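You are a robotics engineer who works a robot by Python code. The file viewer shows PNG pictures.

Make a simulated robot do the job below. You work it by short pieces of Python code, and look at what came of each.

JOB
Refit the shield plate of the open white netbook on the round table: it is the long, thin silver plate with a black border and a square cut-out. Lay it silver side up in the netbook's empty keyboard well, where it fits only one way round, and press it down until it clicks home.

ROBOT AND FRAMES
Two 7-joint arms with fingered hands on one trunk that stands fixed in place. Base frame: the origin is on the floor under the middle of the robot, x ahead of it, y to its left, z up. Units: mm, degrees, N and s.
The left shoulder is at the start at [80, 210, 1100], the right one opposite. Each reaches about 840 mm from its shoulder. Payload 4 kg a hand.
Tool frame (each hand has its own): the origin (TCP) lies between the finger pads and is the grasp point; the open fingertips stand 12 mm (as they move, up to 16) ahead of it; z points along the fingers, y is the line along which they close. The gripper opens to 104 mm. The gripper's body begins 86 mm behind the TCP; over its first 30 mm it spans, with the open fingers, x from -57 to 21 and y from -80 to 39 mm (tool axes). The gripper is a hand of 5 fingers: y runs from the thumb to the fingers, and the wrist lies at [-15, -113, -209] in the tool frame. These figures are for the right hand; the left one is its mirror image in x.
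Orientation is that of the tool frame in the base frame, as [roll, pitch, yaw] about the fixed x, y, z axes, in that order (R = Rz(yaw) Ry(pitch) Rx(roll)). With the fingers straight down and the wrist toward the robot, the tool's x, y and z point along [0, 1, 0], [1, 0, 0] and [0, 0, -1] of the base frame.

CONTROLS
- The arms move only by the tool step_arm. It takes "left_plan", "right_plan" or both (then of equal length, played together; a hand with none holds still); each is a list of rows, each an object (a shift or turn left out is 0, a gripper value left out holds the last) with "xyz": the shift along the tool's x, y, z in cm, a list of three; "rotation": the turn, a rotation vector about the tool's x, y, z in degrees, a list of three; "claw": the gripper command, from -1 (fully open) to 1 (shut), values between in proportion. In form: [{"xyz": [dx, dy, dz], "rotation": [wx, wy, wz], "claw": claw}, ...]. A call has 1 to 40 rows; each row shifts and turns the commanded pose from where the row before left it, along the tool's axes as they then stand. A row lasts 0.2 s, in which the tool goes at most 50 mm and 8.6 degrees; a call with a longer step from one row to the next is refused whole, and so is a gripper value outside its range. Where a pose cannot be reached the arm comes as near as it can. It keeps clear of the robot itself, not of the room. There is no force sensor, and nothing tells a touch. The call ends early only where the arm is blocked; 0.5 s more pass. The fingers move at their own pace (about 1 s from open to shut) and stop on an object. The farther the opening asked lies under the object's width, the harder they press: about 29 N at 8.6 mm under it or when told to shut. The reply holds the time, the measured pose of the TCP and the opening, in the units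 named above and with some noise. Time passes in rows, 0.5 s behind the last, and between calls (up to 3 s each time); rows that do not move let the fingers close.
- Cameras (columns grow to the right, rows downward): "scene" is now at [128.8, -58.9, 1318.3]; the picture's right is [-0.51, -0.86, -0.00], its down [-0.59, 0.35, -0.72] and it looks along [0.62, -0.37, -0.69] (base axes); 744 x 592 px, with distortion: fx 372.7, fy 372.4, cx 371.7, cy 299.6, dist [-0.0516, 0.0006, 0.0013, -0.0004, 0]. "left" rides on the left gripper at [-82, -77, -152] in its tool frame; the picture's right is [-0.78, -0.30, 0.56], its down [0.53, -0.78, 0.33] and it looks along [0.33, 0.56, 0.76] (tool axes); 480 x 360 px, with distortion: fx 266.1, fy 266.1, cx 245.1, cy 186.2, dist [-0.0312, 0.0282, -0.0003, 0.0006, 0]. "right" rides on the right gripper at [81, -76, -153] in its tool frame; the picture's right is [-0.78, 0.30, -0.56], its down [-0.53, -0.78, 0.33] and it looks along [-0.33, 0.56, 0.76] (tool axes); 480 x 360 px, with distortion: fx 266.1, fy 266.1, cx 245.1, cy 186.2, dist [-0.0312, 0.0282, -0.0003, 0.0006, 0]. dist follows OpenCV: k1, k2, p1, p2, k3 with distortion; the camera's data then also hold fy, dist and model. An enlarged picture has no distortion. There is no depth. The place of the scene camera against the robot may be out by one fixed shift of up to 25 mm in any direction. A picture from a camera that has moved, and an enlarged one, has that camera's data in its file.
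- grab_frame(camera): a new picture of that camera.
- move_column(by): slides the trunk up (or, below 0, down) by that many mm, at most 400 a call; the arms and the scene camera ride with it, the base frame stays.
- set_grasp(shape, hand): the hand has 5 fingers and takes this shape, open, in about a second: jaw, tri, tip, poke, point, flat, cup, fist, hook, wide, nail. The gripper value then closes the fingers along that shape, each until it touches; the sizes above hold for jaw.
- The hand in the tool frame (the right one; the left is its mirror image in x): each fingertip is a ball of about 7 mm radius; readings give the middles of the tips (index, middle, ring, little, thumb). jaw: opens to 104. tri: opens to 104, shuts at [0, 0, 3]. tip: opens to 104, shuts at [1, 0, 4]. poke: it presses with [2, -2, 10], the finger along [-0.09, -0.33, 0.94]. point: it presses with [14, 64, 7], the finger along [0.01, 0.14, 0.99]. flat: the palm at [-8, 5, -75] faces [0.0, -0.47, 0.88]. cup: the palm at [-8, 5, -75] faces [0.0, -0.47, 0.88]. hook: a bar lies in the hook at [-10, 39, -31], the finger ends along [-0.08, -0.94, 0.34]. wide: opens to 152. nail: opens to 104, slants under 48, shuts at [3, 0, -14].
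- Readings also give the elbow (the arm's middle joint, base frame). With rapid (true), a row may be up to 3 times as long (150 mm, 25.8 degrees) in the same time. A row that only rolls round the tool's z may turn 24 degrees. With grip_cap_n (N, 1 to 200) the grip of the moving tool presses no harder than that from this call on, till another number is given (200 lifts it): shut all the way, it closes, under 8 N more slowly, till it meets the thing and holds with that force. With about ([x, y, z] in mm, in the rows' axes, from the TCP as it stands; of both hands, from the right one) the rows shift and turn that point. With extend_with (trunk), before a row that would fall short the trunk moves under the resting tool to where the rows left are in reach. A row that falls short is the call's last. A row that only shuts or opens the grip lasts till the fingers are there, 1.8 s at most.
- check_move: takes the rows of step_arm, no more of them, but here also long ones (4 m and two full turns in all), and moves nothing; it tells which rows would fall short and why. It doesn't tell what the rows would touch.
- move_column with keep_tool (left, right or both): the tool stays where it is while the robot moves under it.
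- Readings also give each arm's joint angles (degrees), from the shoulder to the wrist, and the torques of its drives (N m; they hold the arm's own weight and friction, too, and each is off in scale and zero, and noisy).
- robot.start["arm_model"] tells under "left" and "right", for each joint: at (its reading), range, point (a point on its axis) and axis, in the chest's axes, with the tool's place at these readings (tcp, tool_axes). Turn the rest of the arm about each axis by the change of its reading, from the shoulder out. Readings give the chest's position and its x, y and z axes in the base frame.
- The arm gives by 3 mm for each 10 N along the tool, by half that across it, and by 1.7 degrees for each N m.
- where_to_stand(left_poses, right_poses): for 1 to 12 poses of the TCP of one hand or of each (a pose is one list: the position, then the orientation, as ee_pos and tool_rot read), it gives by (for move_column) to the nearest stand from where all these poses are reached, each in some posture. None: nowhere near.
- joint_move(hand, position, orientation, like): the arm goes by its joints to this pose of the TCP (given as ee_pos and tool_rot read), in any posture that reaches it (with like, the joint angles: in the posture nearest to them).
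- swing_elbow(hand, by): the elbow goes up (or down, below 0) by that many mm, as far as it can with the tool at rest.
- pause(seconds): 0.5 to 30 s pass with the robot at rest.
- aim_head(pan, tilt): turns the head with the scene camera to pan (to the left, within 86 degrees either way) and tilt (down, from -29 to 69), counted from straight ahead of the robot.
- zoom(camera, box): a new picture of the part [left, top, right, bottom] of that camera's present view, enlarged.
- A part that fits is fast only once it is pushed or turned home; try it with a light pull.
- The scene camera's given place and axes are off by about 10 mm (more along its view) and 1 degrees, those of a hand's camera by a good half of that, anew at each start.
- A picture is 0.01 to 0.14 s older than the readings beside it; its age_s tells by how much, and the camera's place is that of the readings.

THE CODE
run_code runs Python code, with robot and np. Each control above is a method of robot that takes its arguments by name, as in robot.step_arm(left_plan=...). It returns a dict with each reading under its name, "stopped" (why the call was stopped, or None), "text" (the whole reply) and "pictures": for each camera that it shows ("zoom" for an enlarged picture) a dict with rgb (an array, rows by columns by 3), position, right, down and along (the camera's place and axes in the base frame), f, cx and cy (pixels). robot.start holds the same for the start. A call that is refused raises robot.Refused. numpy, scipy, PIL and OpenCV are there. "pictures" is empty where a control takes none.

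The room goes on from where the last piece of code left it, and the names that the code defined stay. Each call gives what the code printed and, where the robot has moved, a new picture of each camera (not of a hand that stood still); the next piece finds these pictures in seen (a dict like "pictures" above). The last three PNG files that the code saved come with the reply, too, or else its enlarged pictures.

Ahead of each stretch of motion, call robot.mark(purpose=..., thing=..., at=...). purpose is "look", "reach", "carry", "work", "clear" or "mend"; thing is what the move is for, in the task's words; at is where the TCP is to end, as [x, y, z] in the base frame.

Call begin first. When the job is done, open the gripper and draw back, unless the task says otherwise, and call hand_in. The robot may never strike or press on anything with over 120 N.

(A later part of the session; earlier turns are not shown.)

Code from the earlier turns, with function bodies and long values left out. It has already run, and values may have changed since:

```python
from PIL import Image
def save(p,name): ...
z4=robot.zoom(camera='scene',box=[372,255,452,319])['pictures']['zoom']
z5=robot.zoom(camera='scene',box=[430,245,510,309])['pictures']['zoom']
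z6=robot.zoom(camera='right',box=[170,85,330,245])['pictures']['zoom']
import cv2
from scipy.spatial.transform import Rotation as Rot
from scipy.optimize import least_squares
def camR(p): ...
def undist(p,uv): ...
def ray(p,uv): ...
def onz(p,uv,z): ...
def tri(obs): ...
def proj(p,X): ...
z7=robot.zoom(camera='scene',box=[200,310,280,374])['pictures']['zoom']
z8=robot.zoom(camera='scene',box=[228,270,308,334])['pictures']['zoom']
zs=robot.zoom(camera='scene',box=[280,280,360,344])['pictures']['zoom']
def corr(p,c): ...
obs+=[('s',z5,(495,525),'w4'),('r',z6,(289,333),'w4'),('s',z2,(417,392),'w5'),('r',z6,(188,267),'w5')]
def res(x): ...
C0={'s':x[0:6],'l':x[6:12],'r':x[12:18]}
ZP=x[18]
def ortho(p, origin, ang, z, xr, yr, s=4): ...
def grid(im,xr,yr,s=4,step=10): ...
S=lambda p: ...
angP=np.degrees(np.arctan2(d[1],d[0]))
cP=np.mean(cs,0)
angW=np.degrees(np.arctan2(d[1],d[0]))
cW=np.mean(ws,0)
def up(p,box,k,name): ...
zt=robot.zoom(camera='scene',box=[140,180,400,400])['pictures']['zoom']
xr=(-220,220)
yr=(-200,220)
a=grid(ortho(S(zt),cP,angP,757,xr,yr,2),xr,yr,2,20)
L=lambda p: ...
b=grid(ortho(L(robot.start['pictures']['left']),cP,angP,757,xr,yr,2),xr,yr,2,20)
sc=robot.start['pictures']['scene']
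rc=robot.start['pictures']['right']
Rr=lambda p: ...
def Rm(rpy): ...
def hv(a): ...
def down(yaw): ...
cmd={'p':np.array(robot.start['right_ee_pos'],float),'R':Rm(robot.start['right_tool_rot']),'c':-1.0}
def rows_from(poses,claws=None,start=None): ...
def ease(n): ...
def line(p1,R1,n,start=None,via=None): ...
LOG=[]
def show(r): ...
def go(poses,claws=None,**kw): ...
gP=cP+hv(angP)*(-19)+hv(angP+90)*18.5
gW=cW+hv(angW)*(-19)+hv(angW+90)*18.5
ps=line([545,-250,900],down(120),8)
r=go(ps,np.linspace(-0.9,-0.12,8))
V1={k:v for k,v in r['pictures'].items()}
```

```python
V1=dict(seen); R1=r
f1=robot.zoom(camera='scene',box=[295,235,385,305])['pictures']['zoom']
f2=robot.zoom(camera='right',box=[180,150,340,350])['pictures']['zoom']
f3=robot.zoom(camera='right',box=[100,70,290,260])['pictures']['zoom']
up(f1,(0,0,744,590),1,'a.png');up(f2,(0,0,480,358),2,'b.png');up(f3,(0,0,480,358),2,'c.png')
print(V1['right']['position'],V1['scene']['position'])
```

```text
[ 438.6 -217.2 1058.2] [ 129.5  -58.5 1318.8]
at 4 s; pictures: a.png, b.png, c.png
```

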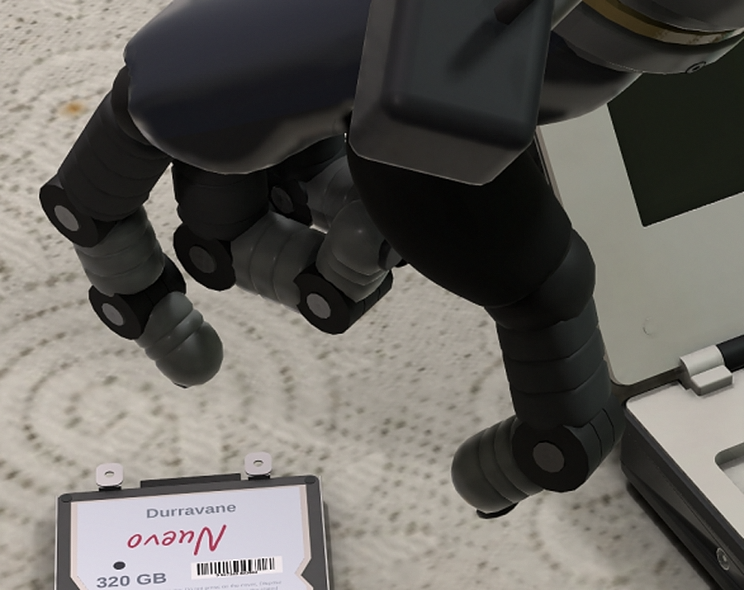

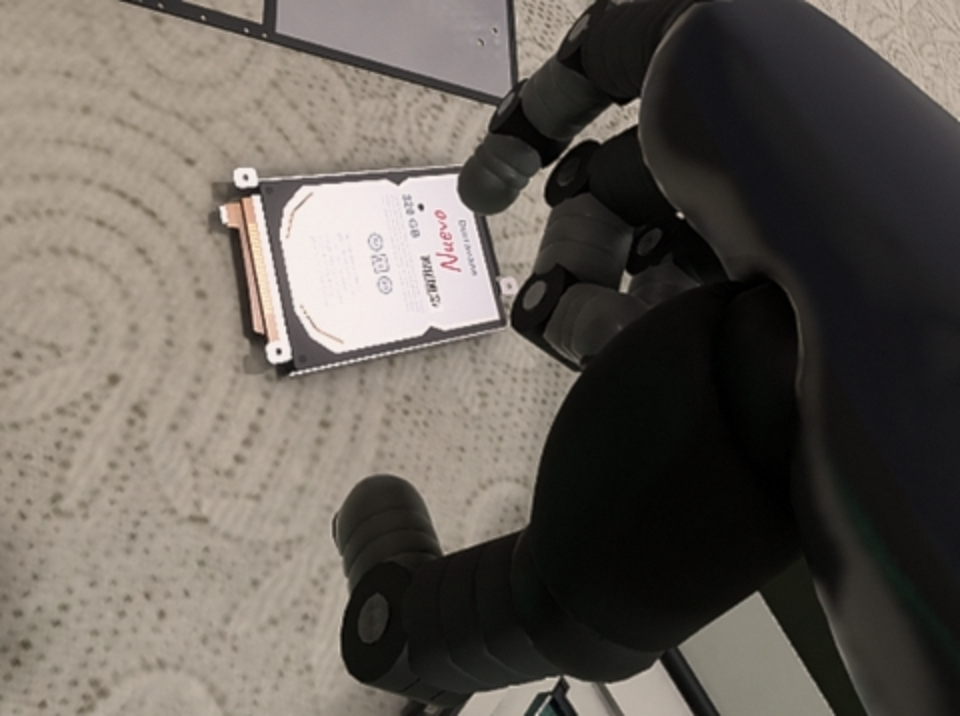

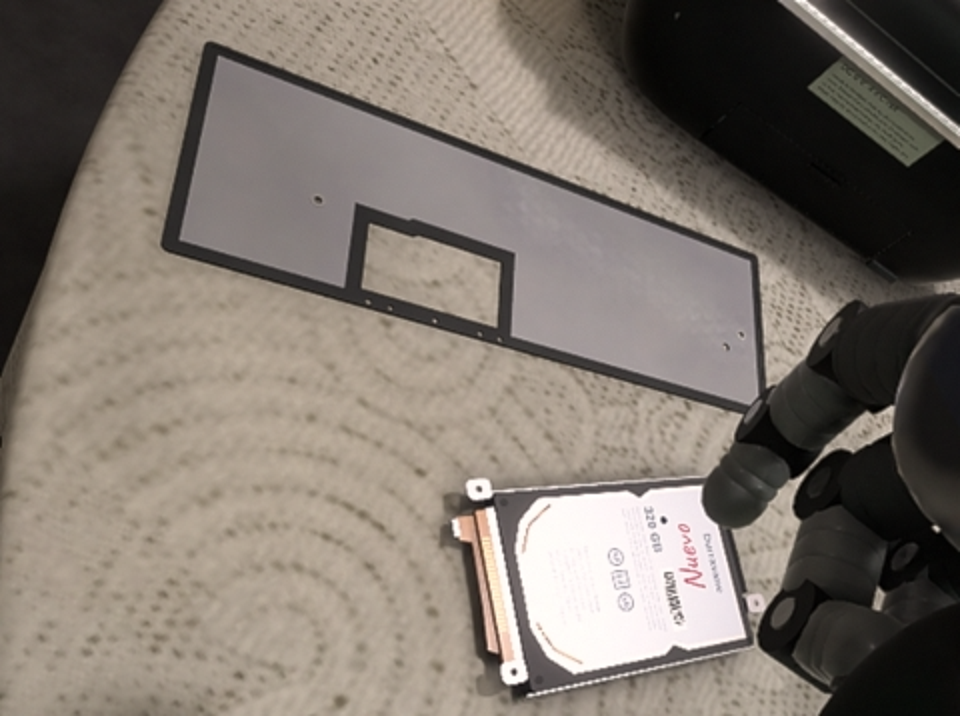

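```python
g1=robot.zoom(camera='right',box=[105,75,215,165])['pictures']['zoom']
g2=robot.zoom(camera='right',box=[175,110,285,200])['pictures']['zoom']
g3=robot.zoom(camera='right',box=[175,180,285,265])['pictures']['zoom']
ps=line([gP[0],gP[1],805],down(angP+180),8,via=[gP[0]-15,gP[1]-15,870])
r=go(ps,np.linspace(-0.1,0.04,8)); R2=r
```

```text
stopped None
time_s 5.8
right_ee_pos [676.9, -101.6, 805.9]
right_tool_rot [-179.9, -0.3, 141.6]
right_finger_gap 50.5
right_fingertips [[0.5, 32.4, -11.9], [-8.9, -4.1, -47.2], [-25.4, -7.0, -54.5], [-36.2, -7.9, -62.5], [0.2, -31.8, -13.1]]
right_joint angles [15.1, 65.8, -47.5, 43.6, 65.2, -67.5, -38.9]
right_joint torques [0.41, 11.14, 3.31, 5.97, 0.59, 0.8, -0.03]
right_elbow [336.8, -296.2, 967.5]
chest position [4.4, -0.5, 1102.1]
cmd [ 679.38 -105.2   805.  ] [180.     0.   141.62]
at 6 s; pictures: scene, right, 027_zoom.png, 028_zoom.png, 029_zoom.png
```

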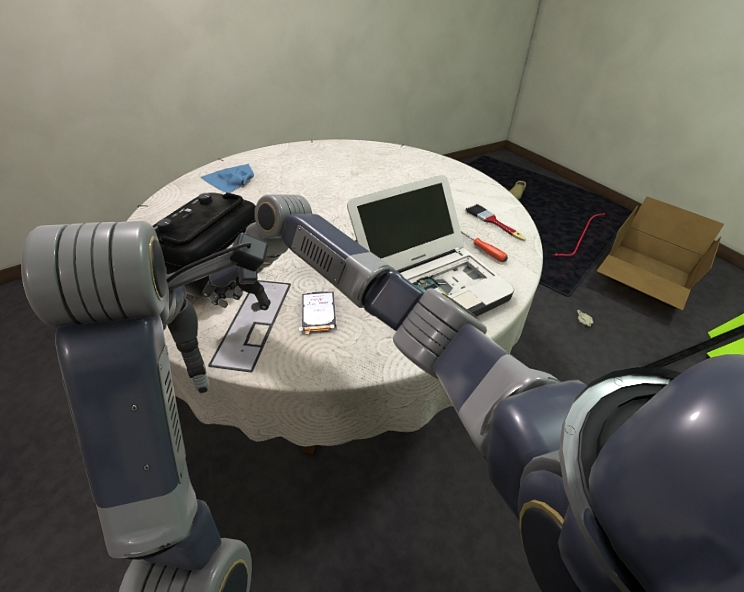

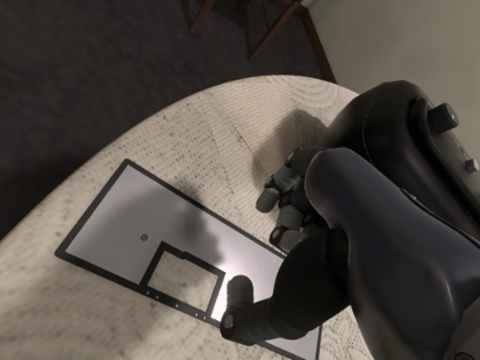

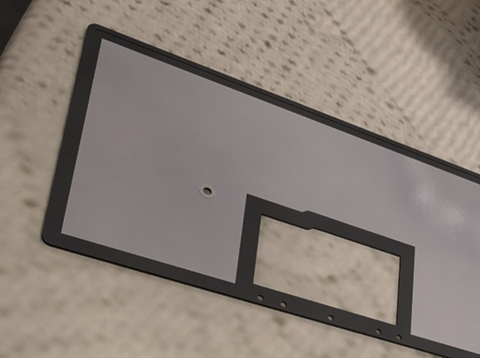

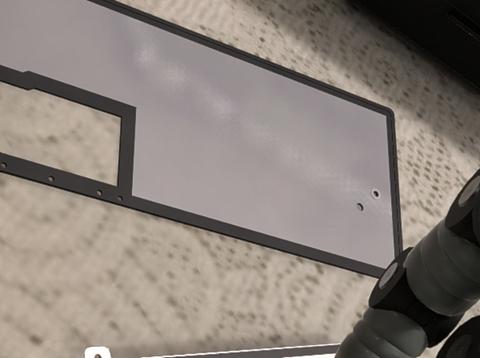

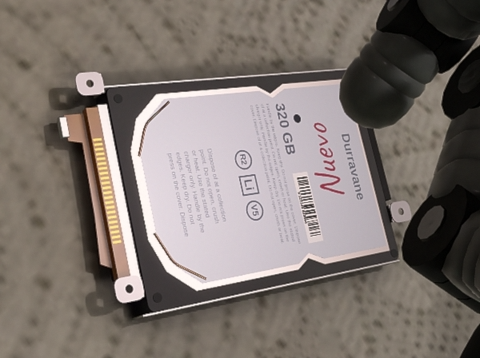

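```python
V2=dict(seen)
w1=robot.zoom(camera='scene',box=[425,245,505,309])['pictures']['zoom']
h1=robot.zoom(camera='right',box=[45,150,235,325])['pictures']['zoom']
h2=robot.zoom(camera='right',box=[130,225,260,335])['pictures']['zoom']
h3=robot.zoom(camera='right',box=[230,150,350,360])['pictures']['zoom']
l2=robot.zoom(camera='left',box=[270,20,410,185])['pictures']['zoom']
up(w1,(0,0,744,590),1,'a.png');up(h1,(0,0,480,358),2,'b.png');up(l2,(0,0,480,358),2,'c.png')
print(V2['right']['position'],h1['position'],h2['position'],V2['scene']['position'],w1['position'])
```

```text
[ 567.  -112.   961.1] [ 567.  -112.   961.1] [ 567.  -112.   961.1] [ 130.2  -57.9 1318.8] [ 130.2  -57.9 1318.8]
at 6 s; pictures: a.png, b.png, c.png
```

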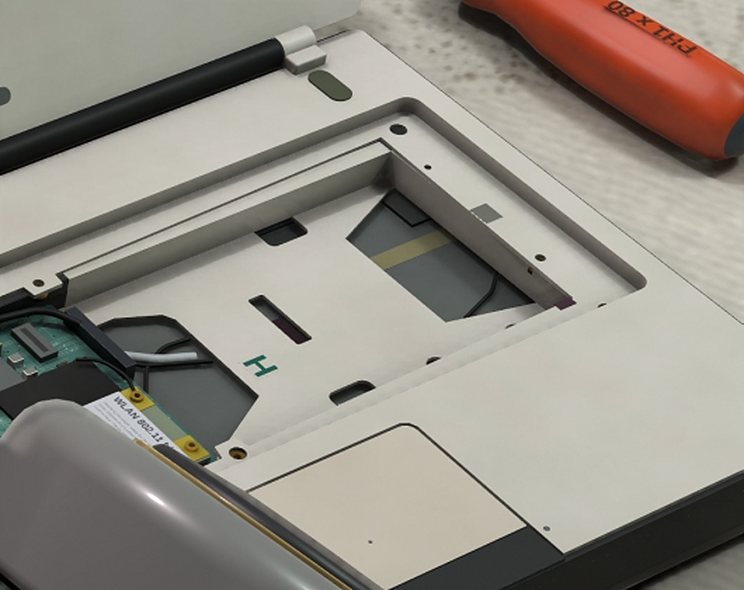

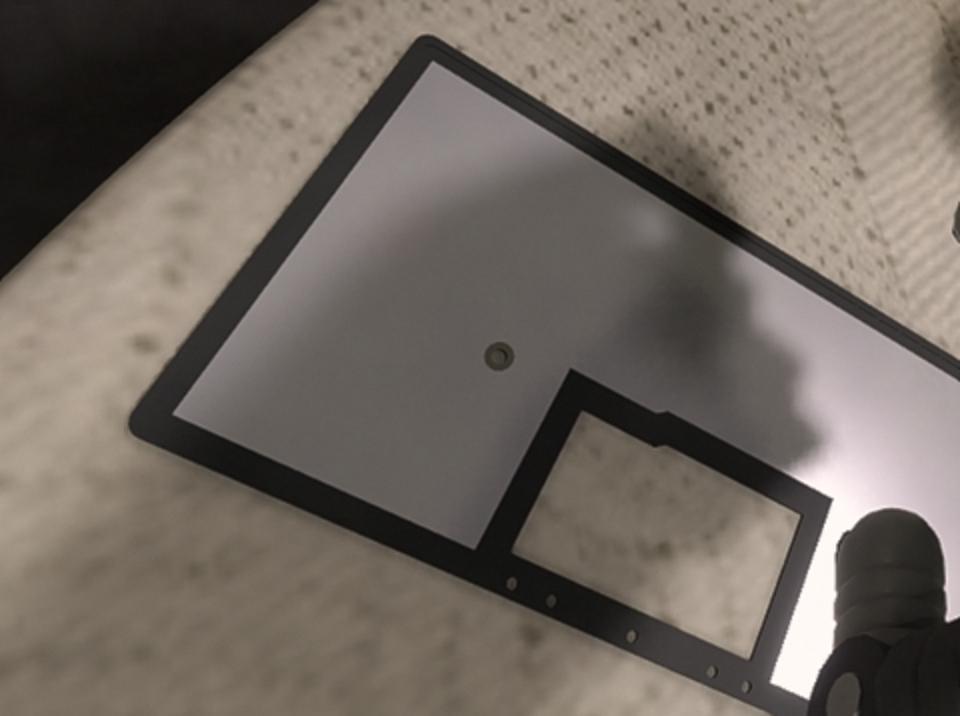

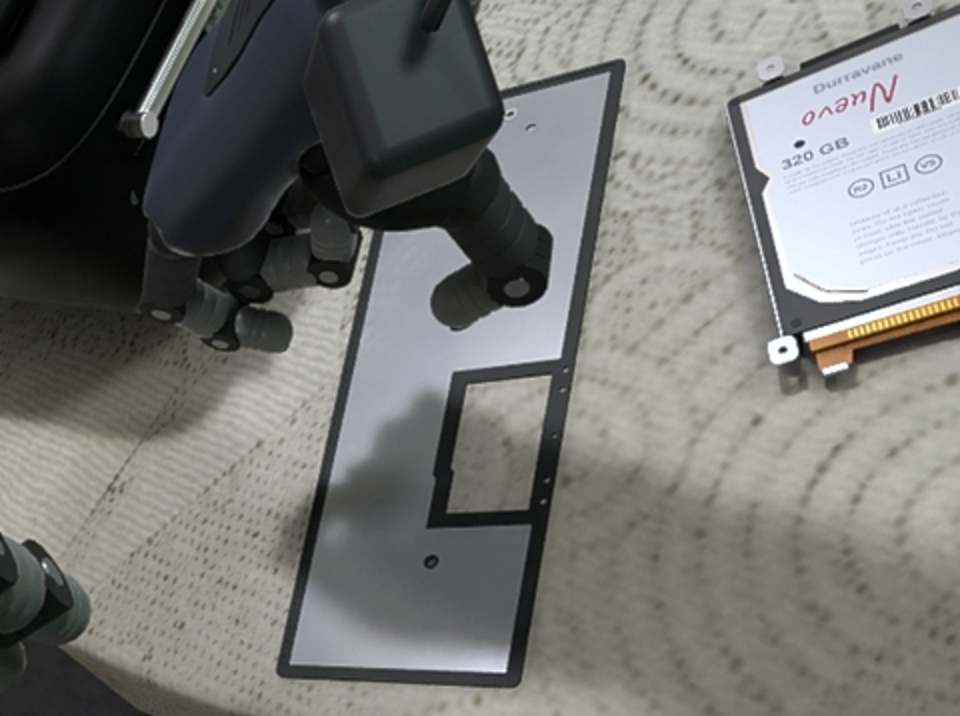

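```python
def h2x(u,v,k=2): return ((u+0.5)/k-0.5,(v+0.5)/k-0.5)
def subpix(p,uv,w=4):
    g=cv2.cvtColor(np.ascontiguousarray(p['rgb']).astype(np.uint8),cv2.COLOR_RGB2GRAY)
    c=cv2.cornerSubPix(g,np.array([[uv]],np.float32),(w,w),(-1,-1),(3,40,0.01))[0,0]
    return tuple(c) if np.linalg.norm(c-uv)<2 else uv
OB=[]
def add(cam,view,p,d,k=1):
    for i,uv in d.items():
        uv=h2x(*uv,k)
        if i in('p3','p4','p5','p6','p8','p9'): uv=subpix(p,uv)
        OB.append((cam,view,p,np.array(uv,float),i))
for c,p,uv,i in obs:
    if i not in('w3','h5'): add(c,c+'0',p,{i:uv})
add('s','s0',z8,{'p9':(559,135)})
add('r','r1',g1,dict(p0=(207,190),p1=(260,298),p2=(399,336),p3=(100,39),p4=(61,233),p5=(247,194),p6=(415,247)))
add('r','r1',g2,dict(p2=(120,199),p6=(136,107),p7=(376,193),p8=(386,115)))
add('r','r1',g3,dict(h0=(90,83),h1=(129,289),h3=(401,211),h4=(297,118)))
add('r','r2',h1,dict(p0=(499,356),p1=(511,583),p2=(746,687),p3=(434,61),p4=(172,414),p5=(570,367),p6=(833,499)),2)
add('l','l2',l2,dict(p0=(431,562),p1=(543,501),p2=(566,370),p3=(289,667),p4=(505,674),p5=(427,528),p6=(454,373),p7=(510,114),p9=(610,71),h0=(783,350),h2=(769,67),h4=(799,144)),2)
def tipw(r,i): return np.array(r['right_ee_pos'])+Rm(r['right_tool_rot'])@np.array(r['right_fingertips'][i])
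FIX=[]
def BA(verbose=True):
    global C0,PT,CV,ZP
    ids=sorted(set(o[4] for o in OB)); views=sorted(set(o[1] for o in OB)|set(o[1] for o in FIX))
    X0={i:onz(*[(o[2],o[3]) for o in OB if o[4]==i][-1],760) for i in ids}
    nv=len(views)
    def unpack(x):
        return {'s':x[0:6],'l':x[6:12],'r':x[12:18]},dict(zip(views,x[19:19+6*nv].reshape(-1,6))),dict(zip(ids,x[19+6*nv:].reshape(-1,3)))
    def res(x):
        C,V,P=unpack(x); r=[]; cache={}
        def cp(c,v,p):
            if id(p) not in cache: cache[id(p)]=corr(p,C[c]+V[v])
            return cache[id(p)]
        for c,v,p,uv,i in OB: r+=list((proj(cp(c,v,p),P[i])[0]-uv)/0.7)
        for c,v,p,uv,X,sg in FIX: r+=list((proj(cp(c,v,p),X)[0]-uv)/sg)
        r+=list(C['s'][:3]/16)+list(C['s'][3:]/0.7)
        for c in 'lr': r+=list(C[c][:3]/4)+list(C[c][3:]/0.4)
        for v in views: r+=list(V[v][:3]/0.25)+list(V[v][3:]/0.04)
        for i in ids:
            if i[0]=='p': r.append((P[i][2]-x[18])/0.2)
        r.append((P['w4'][2]-P['w5'][2])/0.3)
        return np.array(r)
    sol=least_squares(res,np.r_[np.zeros(18),757,np.zeros(6*nv),np.concatenate([X0[i] for i in ids])],loss='soft_l1')
    C0,CV,PT=unpack(sol.x); ZP=sol.x[18]
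    if verbose:
        print(sol.x[:18].reshape(3,6),ZP,sol.cost,len(sol.fun))
        print('sd',np.sqrt(np.diag(np.linalg.inv(sol.jac.T@sol.jac)))[:19])
        for i in ids: print(i,PT[i])
        for v in views: print(v,CV[v])
        e=sol.fun[:2*len(OB)].reshape(-1,2)*0.7
        print([(o[1],o[4],np.round(a,1)) for o,a in zip(OB,e) if np.linalg.norm(a)>1.3])
BA()
def circ(p,X,rad,im,k,col=(255,0,0)):
    o=np.array(p['position']); d=X-o; D=np.linalg.norm(d); d/=D
    a=np.cross(d,[0.3,0.2,1]);a/=np.linalg.norm(a);b=np.cross(d,a)
    t=np.linspace(0,2*np.pi,36)
    uv=proj(p,X+rad*(np.cos(t)[:,None]*a+np.sin(t)[:,None]*b))
    for q in uv: cv2.circle(im,(int(round((q[0]+.5)*k-.5)),int(round((q[1]+.5)*k-.5))),1,col,-1)
def big(p,k): return cv2.resize(np.ascontiguousarray(p['rgb']).astype(np.uint8),None,fx=k,fy=k,interpolation=cv2.INTER_CUBIC)
def bright(im,g=0.6): return (255*(im/255.)**g).astype(np.uint8)
t1=robot.zoom(camera='right',box=[240,170,310,230])['pictures']['zoom']
t2=robot.zoom(camera='right',box=[205,265,285,345])['pictures']['zoom']
t3=robot.zoom(camera='left',box=[295,70,385,115])['pictures']['zoom']
ims=[]
for p,c,v in((t1,'r','r2'),(t2,'r','r2'),(t3,'l','l2')):
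    im=bright(big(p,1.5))
    for i in(0,4): circ(corr(p,C0[c]+CV[v]),tipw(R2,i),7,im,1.5)
    ims.append(im)
Image.fromarray(np.hstack(ims)).save('o.png')
```

```text
[[ 11.45   7.45 -13.81  -0.05   0.51  -0.3 ]
 [ -6.12   5.48   1.55  -0.16  -0.16   0.2 ]
 [ -0.33  -0.78  -0.07   0.26   0.85   0.08]] 745.5133477189574 21.632709136130998 221
sd [2.58 3.27 2.66 0.15 0.23 0.19 2.78 2.43 2.71 0.21 0.23 0.22 2.81 2.51 2.82 0.19 0.19 0.2  3.68]
h0 [ 617.59 -200.4   755.  ]
h1 [ 591.91 -258.77  754.84]
h2 [ 714.57 -259.1   754.12]
h3 [ 697.47 -295.99  754.92]
h4 [ 680.82 -247.04  753.64]
p0 [630.39 -80.2  745.6 ]
p1 [ 625.78 -121.43  745.47]
p2 [ 666.28 -153.45  745.46]
p3 [627.26 -18.12 745.57]
p4 [577.89 -80.16 745.51]
p5 [643.5  -84.93 745.5 ]
p6 [ 695.38 -124.27  745.5 ]
p7 [ 784.46 -198.68  745.52]
p8 [ 818.33 -169.9   745.5 ]
p9 [ 769.   -231.73  745.52]
w0 [ 609.64 -406.55  767.6 ]
w1 [ 543.89 -411.7   766.02]
w2 [ 534.82 -520.36  769.25]
w4 [ 476.02 -563.97  772.46]
w5 [ 476.3  -474.31  772.45]
l0 [-0.02 -0.01 -0.02  0.01  0.    0.  ]
l2 [ 0.    0.02  0.03 -0.01 -0.   -0.  ]
r0 [ 0.01 -0.    0.01  0.   -0.    0.01]
r1 [ 0.03 -0.05 -0.01  0.01  0.01 -0.02]
r2 [-0.04  0.05  0.   -0.01 -0.    0.01]
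s0 [ 0.  0. -0. -0.  0. -0.]
[('l0', 'p4', array([-2. , -0.4])), ('r0', 'w1', array([-0.6,  1.3])), ('r1', 'p2', array([-0.3, -1.6]))]
at 6 s; pictures: none, as the robot has not moved
```

View /workdir/runs/start0/o.png

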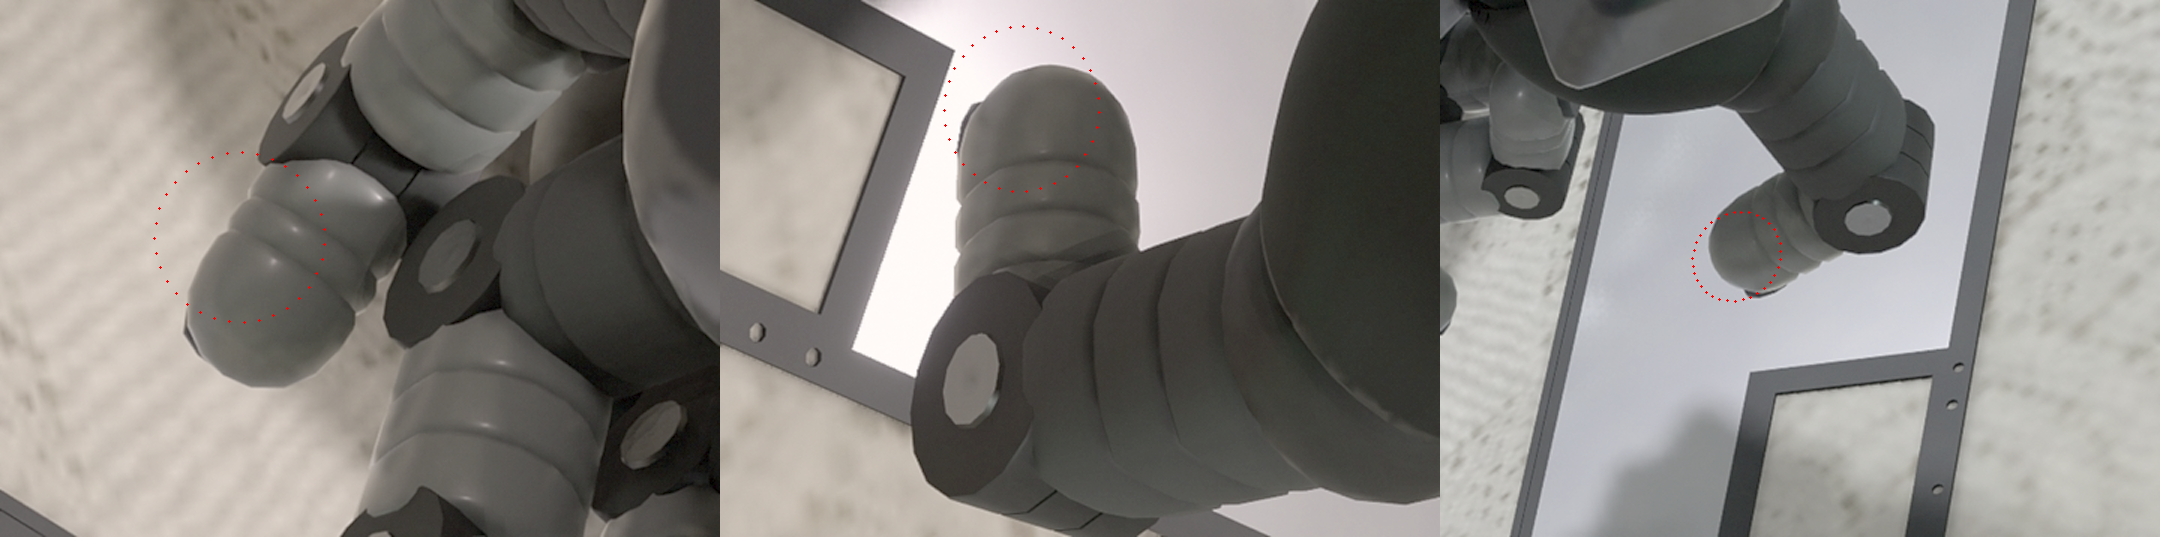

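```python
def fix(c,v,p,uv,X,k=1,mm=0.6):
    FIX.append((c,v,p,np.array(h2x(*uv,k)),X,mm*p['f']/np.linalg.norm(X-p['position'])))
FIX.clear()
fix('r','r2',t1,(270,303),tipw(R2,0),1.5); fix('r','r2',t2,(327,153),tipw(R2,4),1.5)
fix('l','l2',t3,(315,246),tipw(R2,4),1.5); fix('l','l2',l2,(270,332),tipw(R2,0),2)
fix('s','s1',f1,(192,355),tipw(R1,0)); fix('s','s1',f1,(484,477),tipw(R1,4))
fix('r','r1',f2,(490,181),tipw(R1,0),2); fix('r','r1',f2,(384,517),tipw(R1,4),2)
fix('s','s0',z5,(328,352),tipw(robot.start,0))
add('s','s1',f1,dict(h2=(109,474),h3=(258,464),h4=(119,565)))
add('s','s2',w1,dict(w2=(237,453),w4=(546,528)))
BA()
for c,v,p,uv,X,sg in FIX: print(c,v,(proj(corr(p,C0[c]+CV[v]),X)[0]-uv)/sg*0.6)
```

```text
[[ 10.     6.38 -15.18  -0.11   0.37  -0.61]
 [ -9.29   7.41  -0.29  -0.4   -0.13  -0.02]
 [ -2.3   -4.91  -3.14   0.29   0.77  -0.19]] 749.8102589370553 33.35936619537826 261
sd [2.   1.68 1.18 0.15 0.16 0.09 1.58 1.38 1.32 0.18 0.21 0.15 0.69 0.81 1.62 0.13 0.14 0.1  1.95]
h0 [ 614.22 -196.05  759.7 ]
h1 [ 588.91 -254.07  759.84]
h2 [ 710.84 -253.83  758.72]
h3 [ 693.94 -290.5   759.56]
h4 [ 677.21 -242.04  758.34]
p0 [626.49 -76.64 749.9 ]
p1 [ 622.15 -117.62  749.79]
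p2 [ 662.52 -149.22  749.77]
p3 [623.05 -15.01 749.81]
p4 [574.39 -76.86 749.83]
p5 [639.53 -81.28 749.8 ]
p6 [ 691.23 -120.08  749.8 ]
p7 [ 780.06 -193.52  749.81]
p8 [ 813.44 -164.74  749.78]
p9 [ 764.94 -226.43  749.82]
w0 [ 606.7  -400.32  773.32]
w1 [ 541.25 -405.57  772.24]
w2 [ 531.81 -512.19  776.99]
w4 [ 473.94 -555.56  780.3 ]
w5 [ 473.77 -467.    780.27]
l0 [-0.01 -0.   -0.02  0.01  0.    0.  ]
l2 [ 0.    0.02  0.02 -0.01 -0.   -0.  ]
r0 [ 0.04  0.05 -0.02 -0.01  0.01  0.01]
r1 [ 0.07  0.11 -0.01 -0.    0.01 -0.02]
r2 [-0.14 -0.21  0.01  0.01 -0.01  0.01]
s0 [-0.    0.01  0.01 -0.    0.    0.  ]
s1 [ 0.01 -0.03 -0.01  0.01  0.   -0.  ]
s2 [-0.01  0.02  0.   -0.01 -0.   -0.  ]
[('l0', 'p4', array([-2.1, -0.4])), ('r0', 'w1', array([-0.6,  1.3])), ('r1', 'p2', array([-0.2, -1.5]))]
r r2 [-0.47 -0.97]
r r2 [-0.26 -0.75]
l l2 [-0.12 -0.83]
l l2 [0.07 0.56]
s s1 [-0.77  0.35]
s s1 [ 0.97 -1.18]
r r1 [-0.62  0.19]
r r1 [0.62 0.57]
s s0 [ 0.61 -0.  ]
at 6 s; pictures: none, as the robot has not moved
```

```python
def CC(p,v): return corr(p,C0[v[0]]+CV.get(v,np.zeros(6)))
hs=[onz(CC(zs,'s0'),uv,758.5) for uv in [(203,127),(494,105),(516,428),(197,450)]]
print('hdd',[np.linalg.norm(hs[i]-hs[(i+1)%4]) for i in range(4)])
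d=PT['p8']-PT['p3']+PT['p9']-PT['p4']; angP=np.degrees(np.arctan2(d[1],d[0])); cP=(PT['p8']+PT['p3']+PT['p9']+PT['p4'])/4; print(angP,cP)
def uvP(X): return np.array([(X-cP)@hv(angP),(X-cP)@hv(angP+90)])
PM={i:uvP(PT[i]) for i in PT if i[0]=='p'}; print(PM)
xr=(-135,15);yr=(-52,56)
a=grid(ortho(CC(h1,'r2'),cP,angP,ZP,xr,yr,6),xr,yr,6,5); b=grid(ortho(CC(z7,'s0'),cP,angP,ZP,xr,yr,6),xr,yr,6,5)
xr=(-15,135)
c=grid(ortho(CC(g2,'r1'),cP,angP,ZP,xr,yr,6),xr,yr,6,5); d=grid(ortho(CC(z8,'s0'),cP,angP,ZP,xr,yr,6),xr,yr,6,5)
Image.fromarray(bright(np.vstack([np.hstack([a,c]),np.hstack([b,d])]),0.7)).save('o2.png')
```

```text
hdd [np.float64(70.45605608436706), np.float64(106.95653950738405), np.float64(70.17991575378626), np.float64(105.44268439471526)]
-38.156250934789384 [ 693.95 -120.76  749.81]
{'p0': array([-80.31,  -6.99]), 'p1': array([-58.4, -41.9]), 'p2': array([ -7.13, -41.8 ]), 'p3': array([-121.09,   39.35]), 'p4': array([-121.14,  -39.35]), 'p5': array([-67.19,  -2.58]), 'p6': array([-2.56, -1.15]), 'p7': array([112.66,  -4.02]), 'p8': array([121.12,  39.24]), 'p9': array([121.1 , -39.24])}
at 6 s; pictures: o2.png
```

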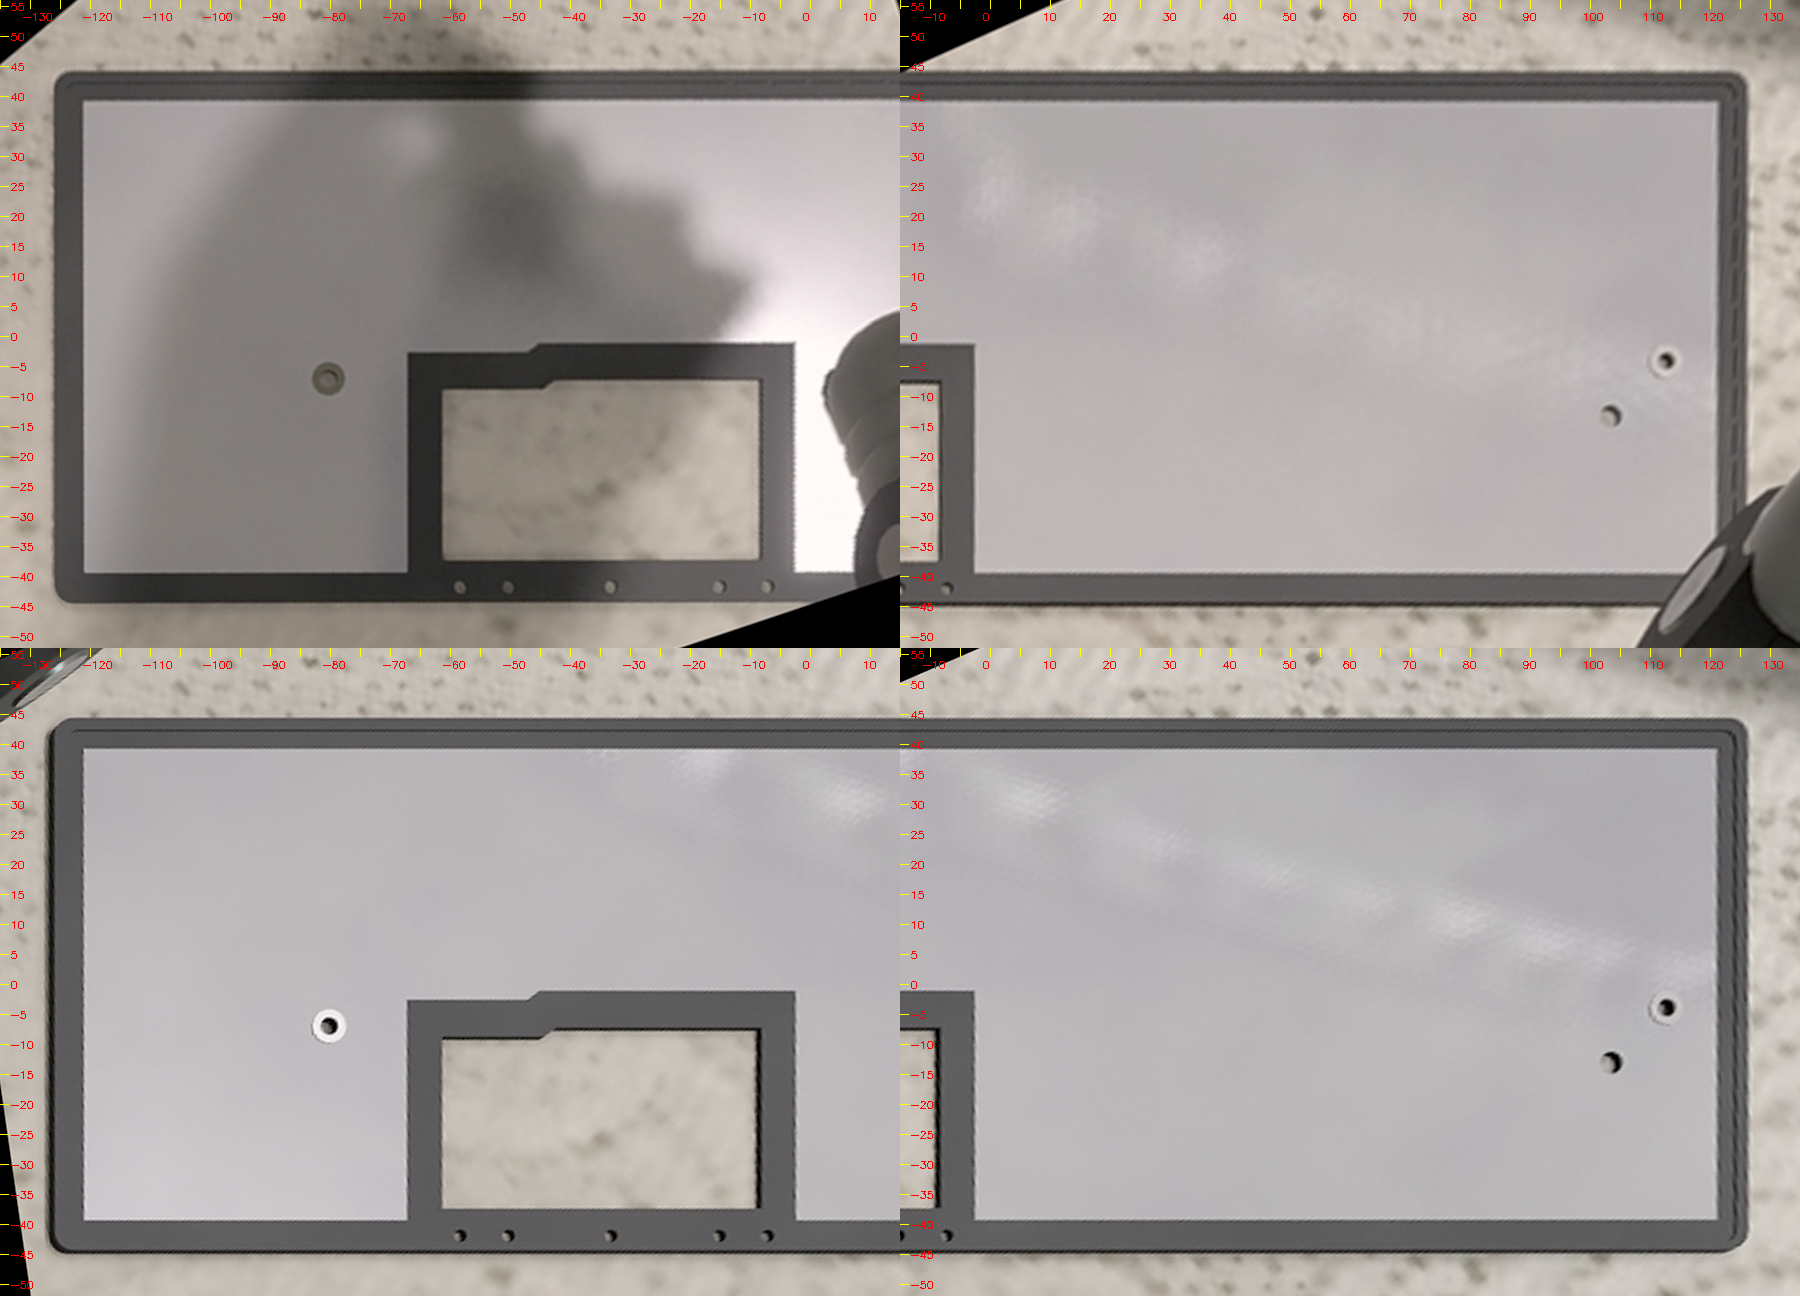

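```python
G=cP+hv(angP)*(-17)+hv(angP+90)*18.2; print(G)
robot.mark(purpose='reach',thing='shield plate',at=[float(G[0]),float(G[1]),742.])
r=go(line([G[0],G[1],754],down(angP+180),5,via=[G[0],G[1],785])); R3=r
```

```text
[691.83 -95.95 749.81]
stopped None
time_s 7.2
right_ee_pos [690.5, -94.7, 758.4]
right_tool_rot [180.0, -0.2, 141.4]
right_finger_gap 50.5
right_fingertips [[0.2, 31.9, -12.1], [-8.9, -4.1, -47.2], [-25.4, -7.0, -54.5], [-36.2, -7.9, -62.5], [0.4, -33.0, -13.8]]
right_joint angles [9.8, 65.0, -45.7, 31.8, 66.3, -60.9, -46.2]
right_joint torques [0.0, 11.61, 2.8, 6.45, 0.68, 0.68, -0.03]
right_elbow [341.5, -270.6, 962.3]
chest position [4.5, -0.4, 1102.1]
cmd [691.83 -95.95 754.  ] [180.     0.   141.84]
at 7 s; pictures: scene, right
```

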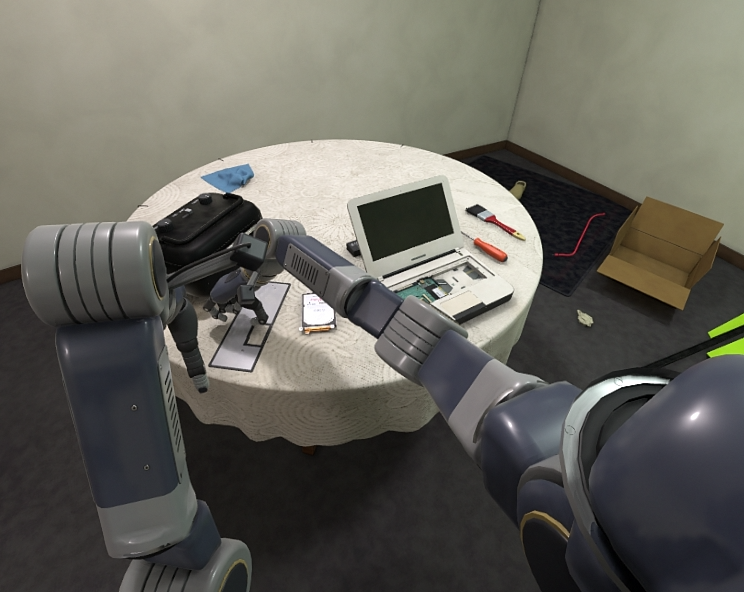

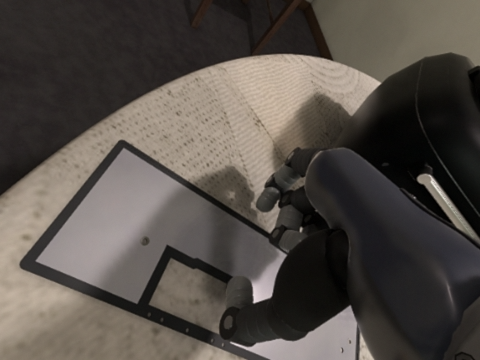

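```python
V3=dict(seen)
def mount(r,p):
    R=Rm(r['right_tool_rot']); return R.T@(p['position']-np.array(r['right_ee_pos'])), R.T@camR(p)
for r_,p_ in((robot.start,robot.start['pictures']['right']),(R1,V1['right']),(R2,V2['right']),(R3,V3['right'])):
    m=mount(r_,p_); print(m[0],Rot.from_matrix(m[1]).as_euler('xyz',degrees=True))
g=robot.grab_frame(camera='right'); print(g.keys(),g['text'],g['pictures']['right']['position'],V3['right']['position'])
k1=robot.zoom(camera='right',box=[10,130,260,350])['pictures']['zoom']
k2=robot.zoom(camera='left',box=[275,60,385,185])['pictures']['zoom']
k3=robot.zoom(camera='scene',box=[195,275,295,375])['pictures']['zoom']
up(k1,(0,0,480,358),2,'a3.png');up(k2,(0,0,480,358),2,'b3.png');up(k3,(0,0,744,590),1,'c3.png')
```

```text
[  80.93  -75.97 -154.91] [ 23.56  33.62 159.18]
[  82.08  -76.03 -154.61] [ 23.68  33.8  159.15]
[  80.48  -76.68 -154.65] [ 23.7   33.93 159.06]
[  80.76  -74.54 -153.82] [ 23.74  33.86 159.1 ]
dict_keys(['stopped', 'text', 'taken', 'pictures']) taken [ 581.3 -102.9  912.5] [ 581.3 -102.9  912.5]
at 7 s; pictures: a3.png, b3.png, c3.png
```

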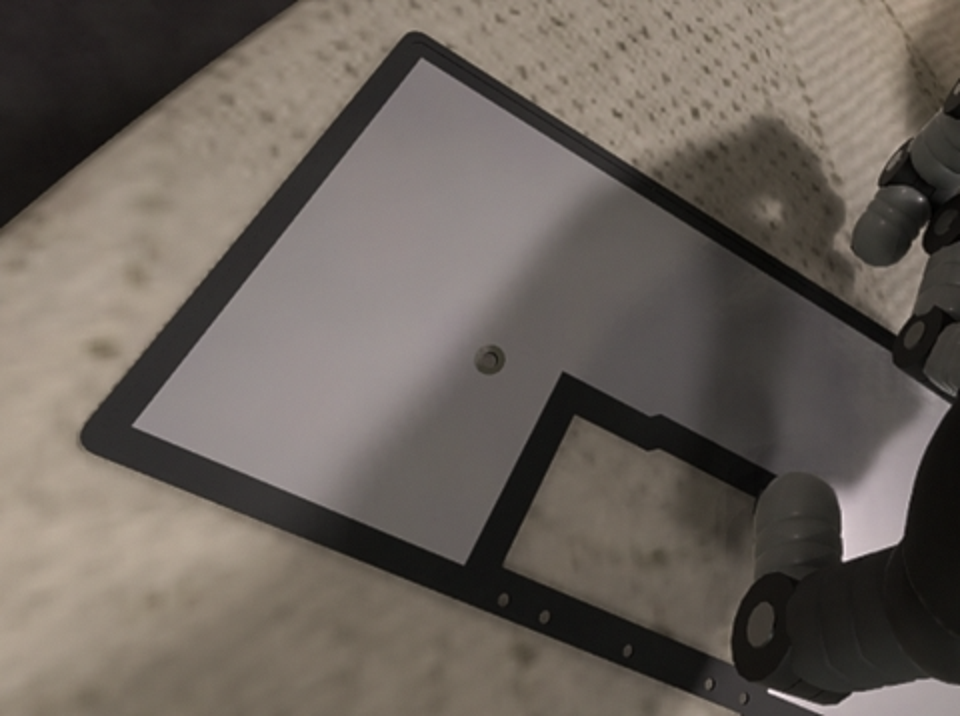

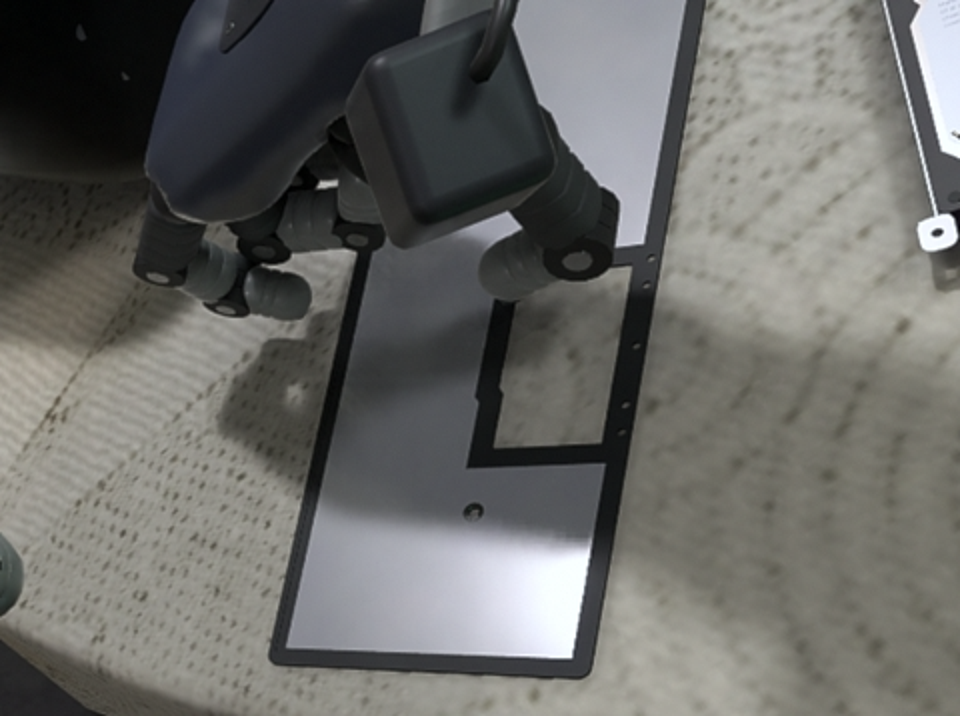

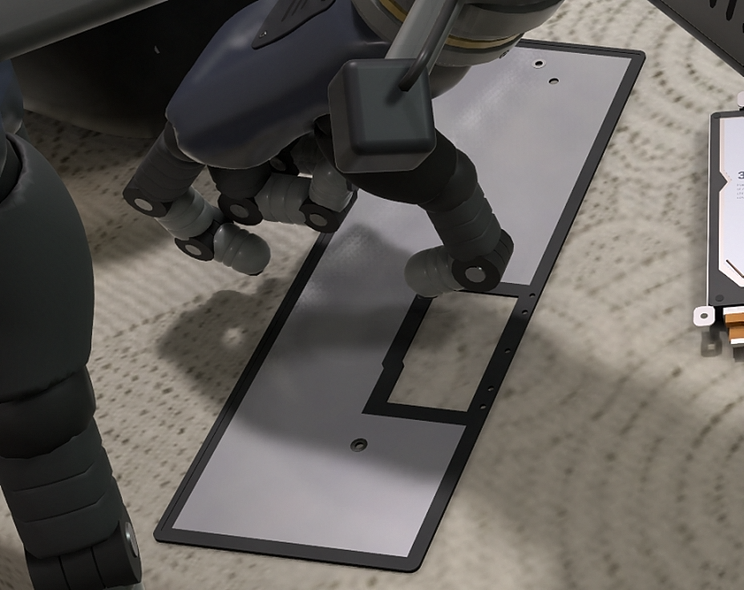

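```python
Ms=[mount(r_,p_) for r_,p_ in((robot.start,robot.start['pictures']['right']),(R1,V1['right']),(R2,V2['right']),(R3,V3['right']))]
MR=Rot.from_matrix([m[1] for m in Ms]).mean().as_matrix(); MT=np.array([81.0,-76.0,-154.6])
def toolpose(p):
    R=camR(p)@MR.T; return np.array(p['position'])-R@MT,R
def tp(p):
    t,R=toolpose(p); return t,Rot.from_matrix(R).as_euler('xyz',degrees=True)
for p_ in (robot.start['pictures']['right'],V1['right'],V2['right'],V3['right']): print(tp(p_))
def tipc(p,v): t,R=toolpose(p); return t+R@np.array(v)
I50=[0.35,32.15,-12];T50=[0.3,-32.4,-13.45]
FIX.clear()
fix('r','r2',t1,(270,303),tipc(V2['right'],I50),1.5,0.5); fix('r','r2',t2,(327,153),tipc(V2['right'],T50),1.5,0.5)
fix('l','l2',t3,(315,246),tipc(V2['right'],T50),1.5); fix('l','l2',l2,(270,332),tipc(V2['right'],I50),2)
I58=R1['right_fingertips'][0];T58=R1['right_fingertips'][4]
fix('s','s1',f1,(192,355),tipc(V1['right'],I58),1,0.8); fix('s','s1',f1,(484,477),tipc(V1['right'],T58),1,0.8)
fix('r','r1',f2,(490,181),tipc(V1['right'],I58),2,0.8); fix('r','r1',f2,(384,517),tipc(V1['right'],T58),2,0.8)
fix('s','s0',z5,(328,352),tipw(robot.start,0),1,0.8)
fix('l','l3',k2,(286,296),tipc(V3['right'],I50),2); fix('l','l3',k2,(507,273),tipc(V3['right'],T50),2)
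fix('s','s3',k3,(251,255),tipc(V3['right'],I50)); fix('s','s3',k3,(428,273),tipc(V3['right'],T50))
add('r','r3',k1,dict(p0=(489,360),p1=(503,600),p2=(743,698),p3=(421,57),p4=(132,426),p5=(563,371)),2)
add('l','l3',k2,dict(p0=(474,512),p1=(621,432),p2=(651,259),p3=(286,649),p4=(573,659),p5=(467,467),h0=(937,233)),2)
add('s','s3',k3,dict(p0=(358,444),p1=(483,406),p2=(531,297),p3=(172,528),p4=(406,557),p5=(362,413),p7=(538,64),p9=(631,58),h0=(704,315)))
BA()
for c,v,p,uv,X,sg in FIX: print(c,v,(proj(corr(p,C0[c]+CV[v]),X)[0]-uv)/sg*0.6)
d=PT['p8']-PT['p3']+PT['p9']-PT['p4']; angP=np.degrees(np.arctan2(d[1],d[0])); cP=(PT['p8']+PT['p3']+PT['p9']+PT['p4'])/4; print(angP,cP)
PM={i:uvP(PT[i]) for i in PT if i[0]=='p'}; print(PM)
print('tips in plate',uvP(tipc(V3['right'],I50)),uvP(tipc(V3['right'],T50)),tipc(V3['right'],I50)[2]-ZP,tipc(V3['right'],T50)[2]-ZP)
```

```text
(array([ 362.76, -430.34,  932.51]), array([-179.75,   -0.04,   89.88]))
(array([ 544.64, -248.9 ,  903.32]), array([179.89,  -0.3 , 119.78]))
(array([ 677.23, -102.34,  806.2 ]), array([-179.97,   -0.19,  141.68]))
(array([691.78, -93.5 , 757.76]), array([179.93,  -0.17, 141.46]))
[[  8.87   7.27 -14.96  -0.02   0.47  -0.5 ]
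 [ -9.42   7.65  -1.01  -0.28  -0.13   0.02]
 [ -2.34  -5.26  -4.63   0.23   0.83  -0.13]] 751.9807984180898 40.6045758708167 331
sd [1.75 1.55 1.12 0.13 0.14 0.08 1.48 1.24 1.18 0.15 0.19 0.13 0.53 0.67 1.27 0.11 0.12 0.09 1.4 ]
h0 [ 613.33 -196.14  761.65]
h1 [ 588.02 -253.97  761.66]
h2 [ 709.61 -253.99  760.7 ]
h3 [ 692.74 -290.53  761.48]
h4 [ 676.09 -242.15  760.28]
p0 [625.59 -77.16 752.12]
p1 [ 621.21 -117.97  751.94]
p2 [ 661.35 -149.48  751.93]
p3 [622.32 -15.72 751.99]
p4 [573.75 -77.21 751.96]
p5 [638.64 -81.79 751.97]
p6 [ 690.11 -120.56  751.98]
p7 [ 778.61 -193.93  751.98]
p8 [ 812.03 -165.39  751.96]
p9 [ 763.56 -226.83  751.98]
w0 [ 605.84 -400.06  774.74]
w1 [ 540.8  -405.36  773.21]
w2 [ 531.62 -512.35  777.36]
w4 [ 473.91 -555.93  780.2 ]
w5 [ 473.89 -467.21  780.18]
l0 [-0.01 -0.   -0.01  0.01 -0.    0.01]
l2 [ 0.03  0.01  0.03 -0.01 -0.    0.  ]
l3 [-0.03  0.   -0.03 -0.   -0.   -0.01]
r0 [-0.02  0.01 -0.06  0.01 -0.01  0.01]
r1 [ 0.06  0.    0.11 -0.    0.02 -0.01]
r2 [-0.   -0.07 -0.    0.    0.    0.01]
r3 [-0.05  0.04 -0.06 -0.   -0.01 -0.01]
s0 [-0.01 -0.02  0.05 -0.   -0.   -0.  ]
s1 [ 0.   -0.01 -0.01  0.01  0.   -0.  ]
s2 [-0.01  0.01  0.   -0.   -0.01 -0.  ]
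s3 [ 0.02  0.02 -0.04  0.    0.    0.  ]
[('l0', 'p4', array([-2.3, -0.4])), ('r0', 'w1', array([-0.6,  1.4])), ('r1', 'p2', array([-0.5, -1.5])), ('s3', 'p2', array([ 0.6, -1.7]))]
r r2 [-0.3  -0.35]
r r2 [ 0.05 -0.09]
l l2 [ 0.53 -1.16]
l l2 [0.49 0.39]
s s1 [-1.08  0.95]
s s1 [ 0.36 -0.29]
r r1 [-1.27 -0.13]
r r1 [-0.23 -0.1 ]
s s0 [ 0.48 -0.09]
l l3 [0.66 0.32]
l l3 [-0.06 -1.23]
s s3 [-0.62 -0.28]
s s3 [-0.59 -0.39]
-38.25817395965362 [ 692.91 -121.29  751.98]
{'p0': array([-80.19,  -7.03]), 'p1': array([-58.36, -41.79]), 'p2': array([ -7.32, -41.68]), 'p3': array([-120.8 ,   39.18]), 'p4': array([-120.87,  -39.18]), 'p5': array([-67.07,  -2.59]), 'p6': array([-2.65, -1.16]), 'p7': array([112.27,  -3.98]), 'p8': array([120.84,  39.13]), 'p9': array([120.82, -39.13])}
tips in plate [-18.26  53.26] [-18.52 -11.3 ] 17.821216865086853 19.190380758221863
at 7 s; pictures: none, as the robot has not moved
```

```python
tgt=cmd['p']+hv(angP)*1.2+hv(angP+90)*(-2.6)+np.array([0,0,-12.])
r=go(line(tgt,down(angP+180.2),4,via=tgt+np.array([0,0,7.]))); R4=r
def look(tag):
    a=robot.zoom(camera='right',box=[170,160,330,340])['pictures']['zoom']
    b=robot.zoom(camera='left',box=[285,85,365,145])['pictures']['zoom']
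    c=robot.zoom(camera='scene',box=[212,298,272,346])['pictures']['zoom']
    Image.fromarray(bright(big(a,2),0.7)).save(f'a{tag}.png');Image.fromarray(bright(big(b,2),0.7)).save(f'b{tag}.png');Image.fromarray(bright(big(c,1),0.7)).save(f'c{tag}.png')
    return a,b,c
L4=look(4); print(tp(L4[0]))
print('tips in plate',uvP(tipc(L4[0],I50)),uvP(tipc(L4[0],T50)),tipc(L4[0],I50)[2]-ZP,tipc(L4[0],T50)[2]-ZP)
```

```text
stopped None
time_s 8.3
right_ee_pos [689.6, -96.9, 746.0]
right_tool_rot [180.0, -0.4, 142.0]
right_finger_gap 50.1
right_fingertips [[1.7, 31.9, -12.2], [-8.9, -4.1, -47.2], [-25.4, -7.0, -54.5], [-36.2, -7.9, -62.5], [0.4, -33.0, -13.8]]
right_joint angles [9.5, 64.3, -45.1, 30.2, 66.9, -59.9, -48.7]
right_joint torques [-0.39, 11.26, 2.72, 5.04, 0.5, 0.69, -0.15]
right_elbow [338.4, -269.4, 958.4]
chest position [4.1, -0.3, 1102.1]
cmd [691.16 -98.73 742.  ] [180.     0.   141.94]
(array([690.01, -96.96, 743.94]), array([179.95,  -0.23, 142.02]))
tips in plate [-17.8   49.44] [-17.43 -15.11] 3.990210999211513 5.38793817687224
at 8 s; pictures: scene, right, a4.png, b4.png, c4.png
```

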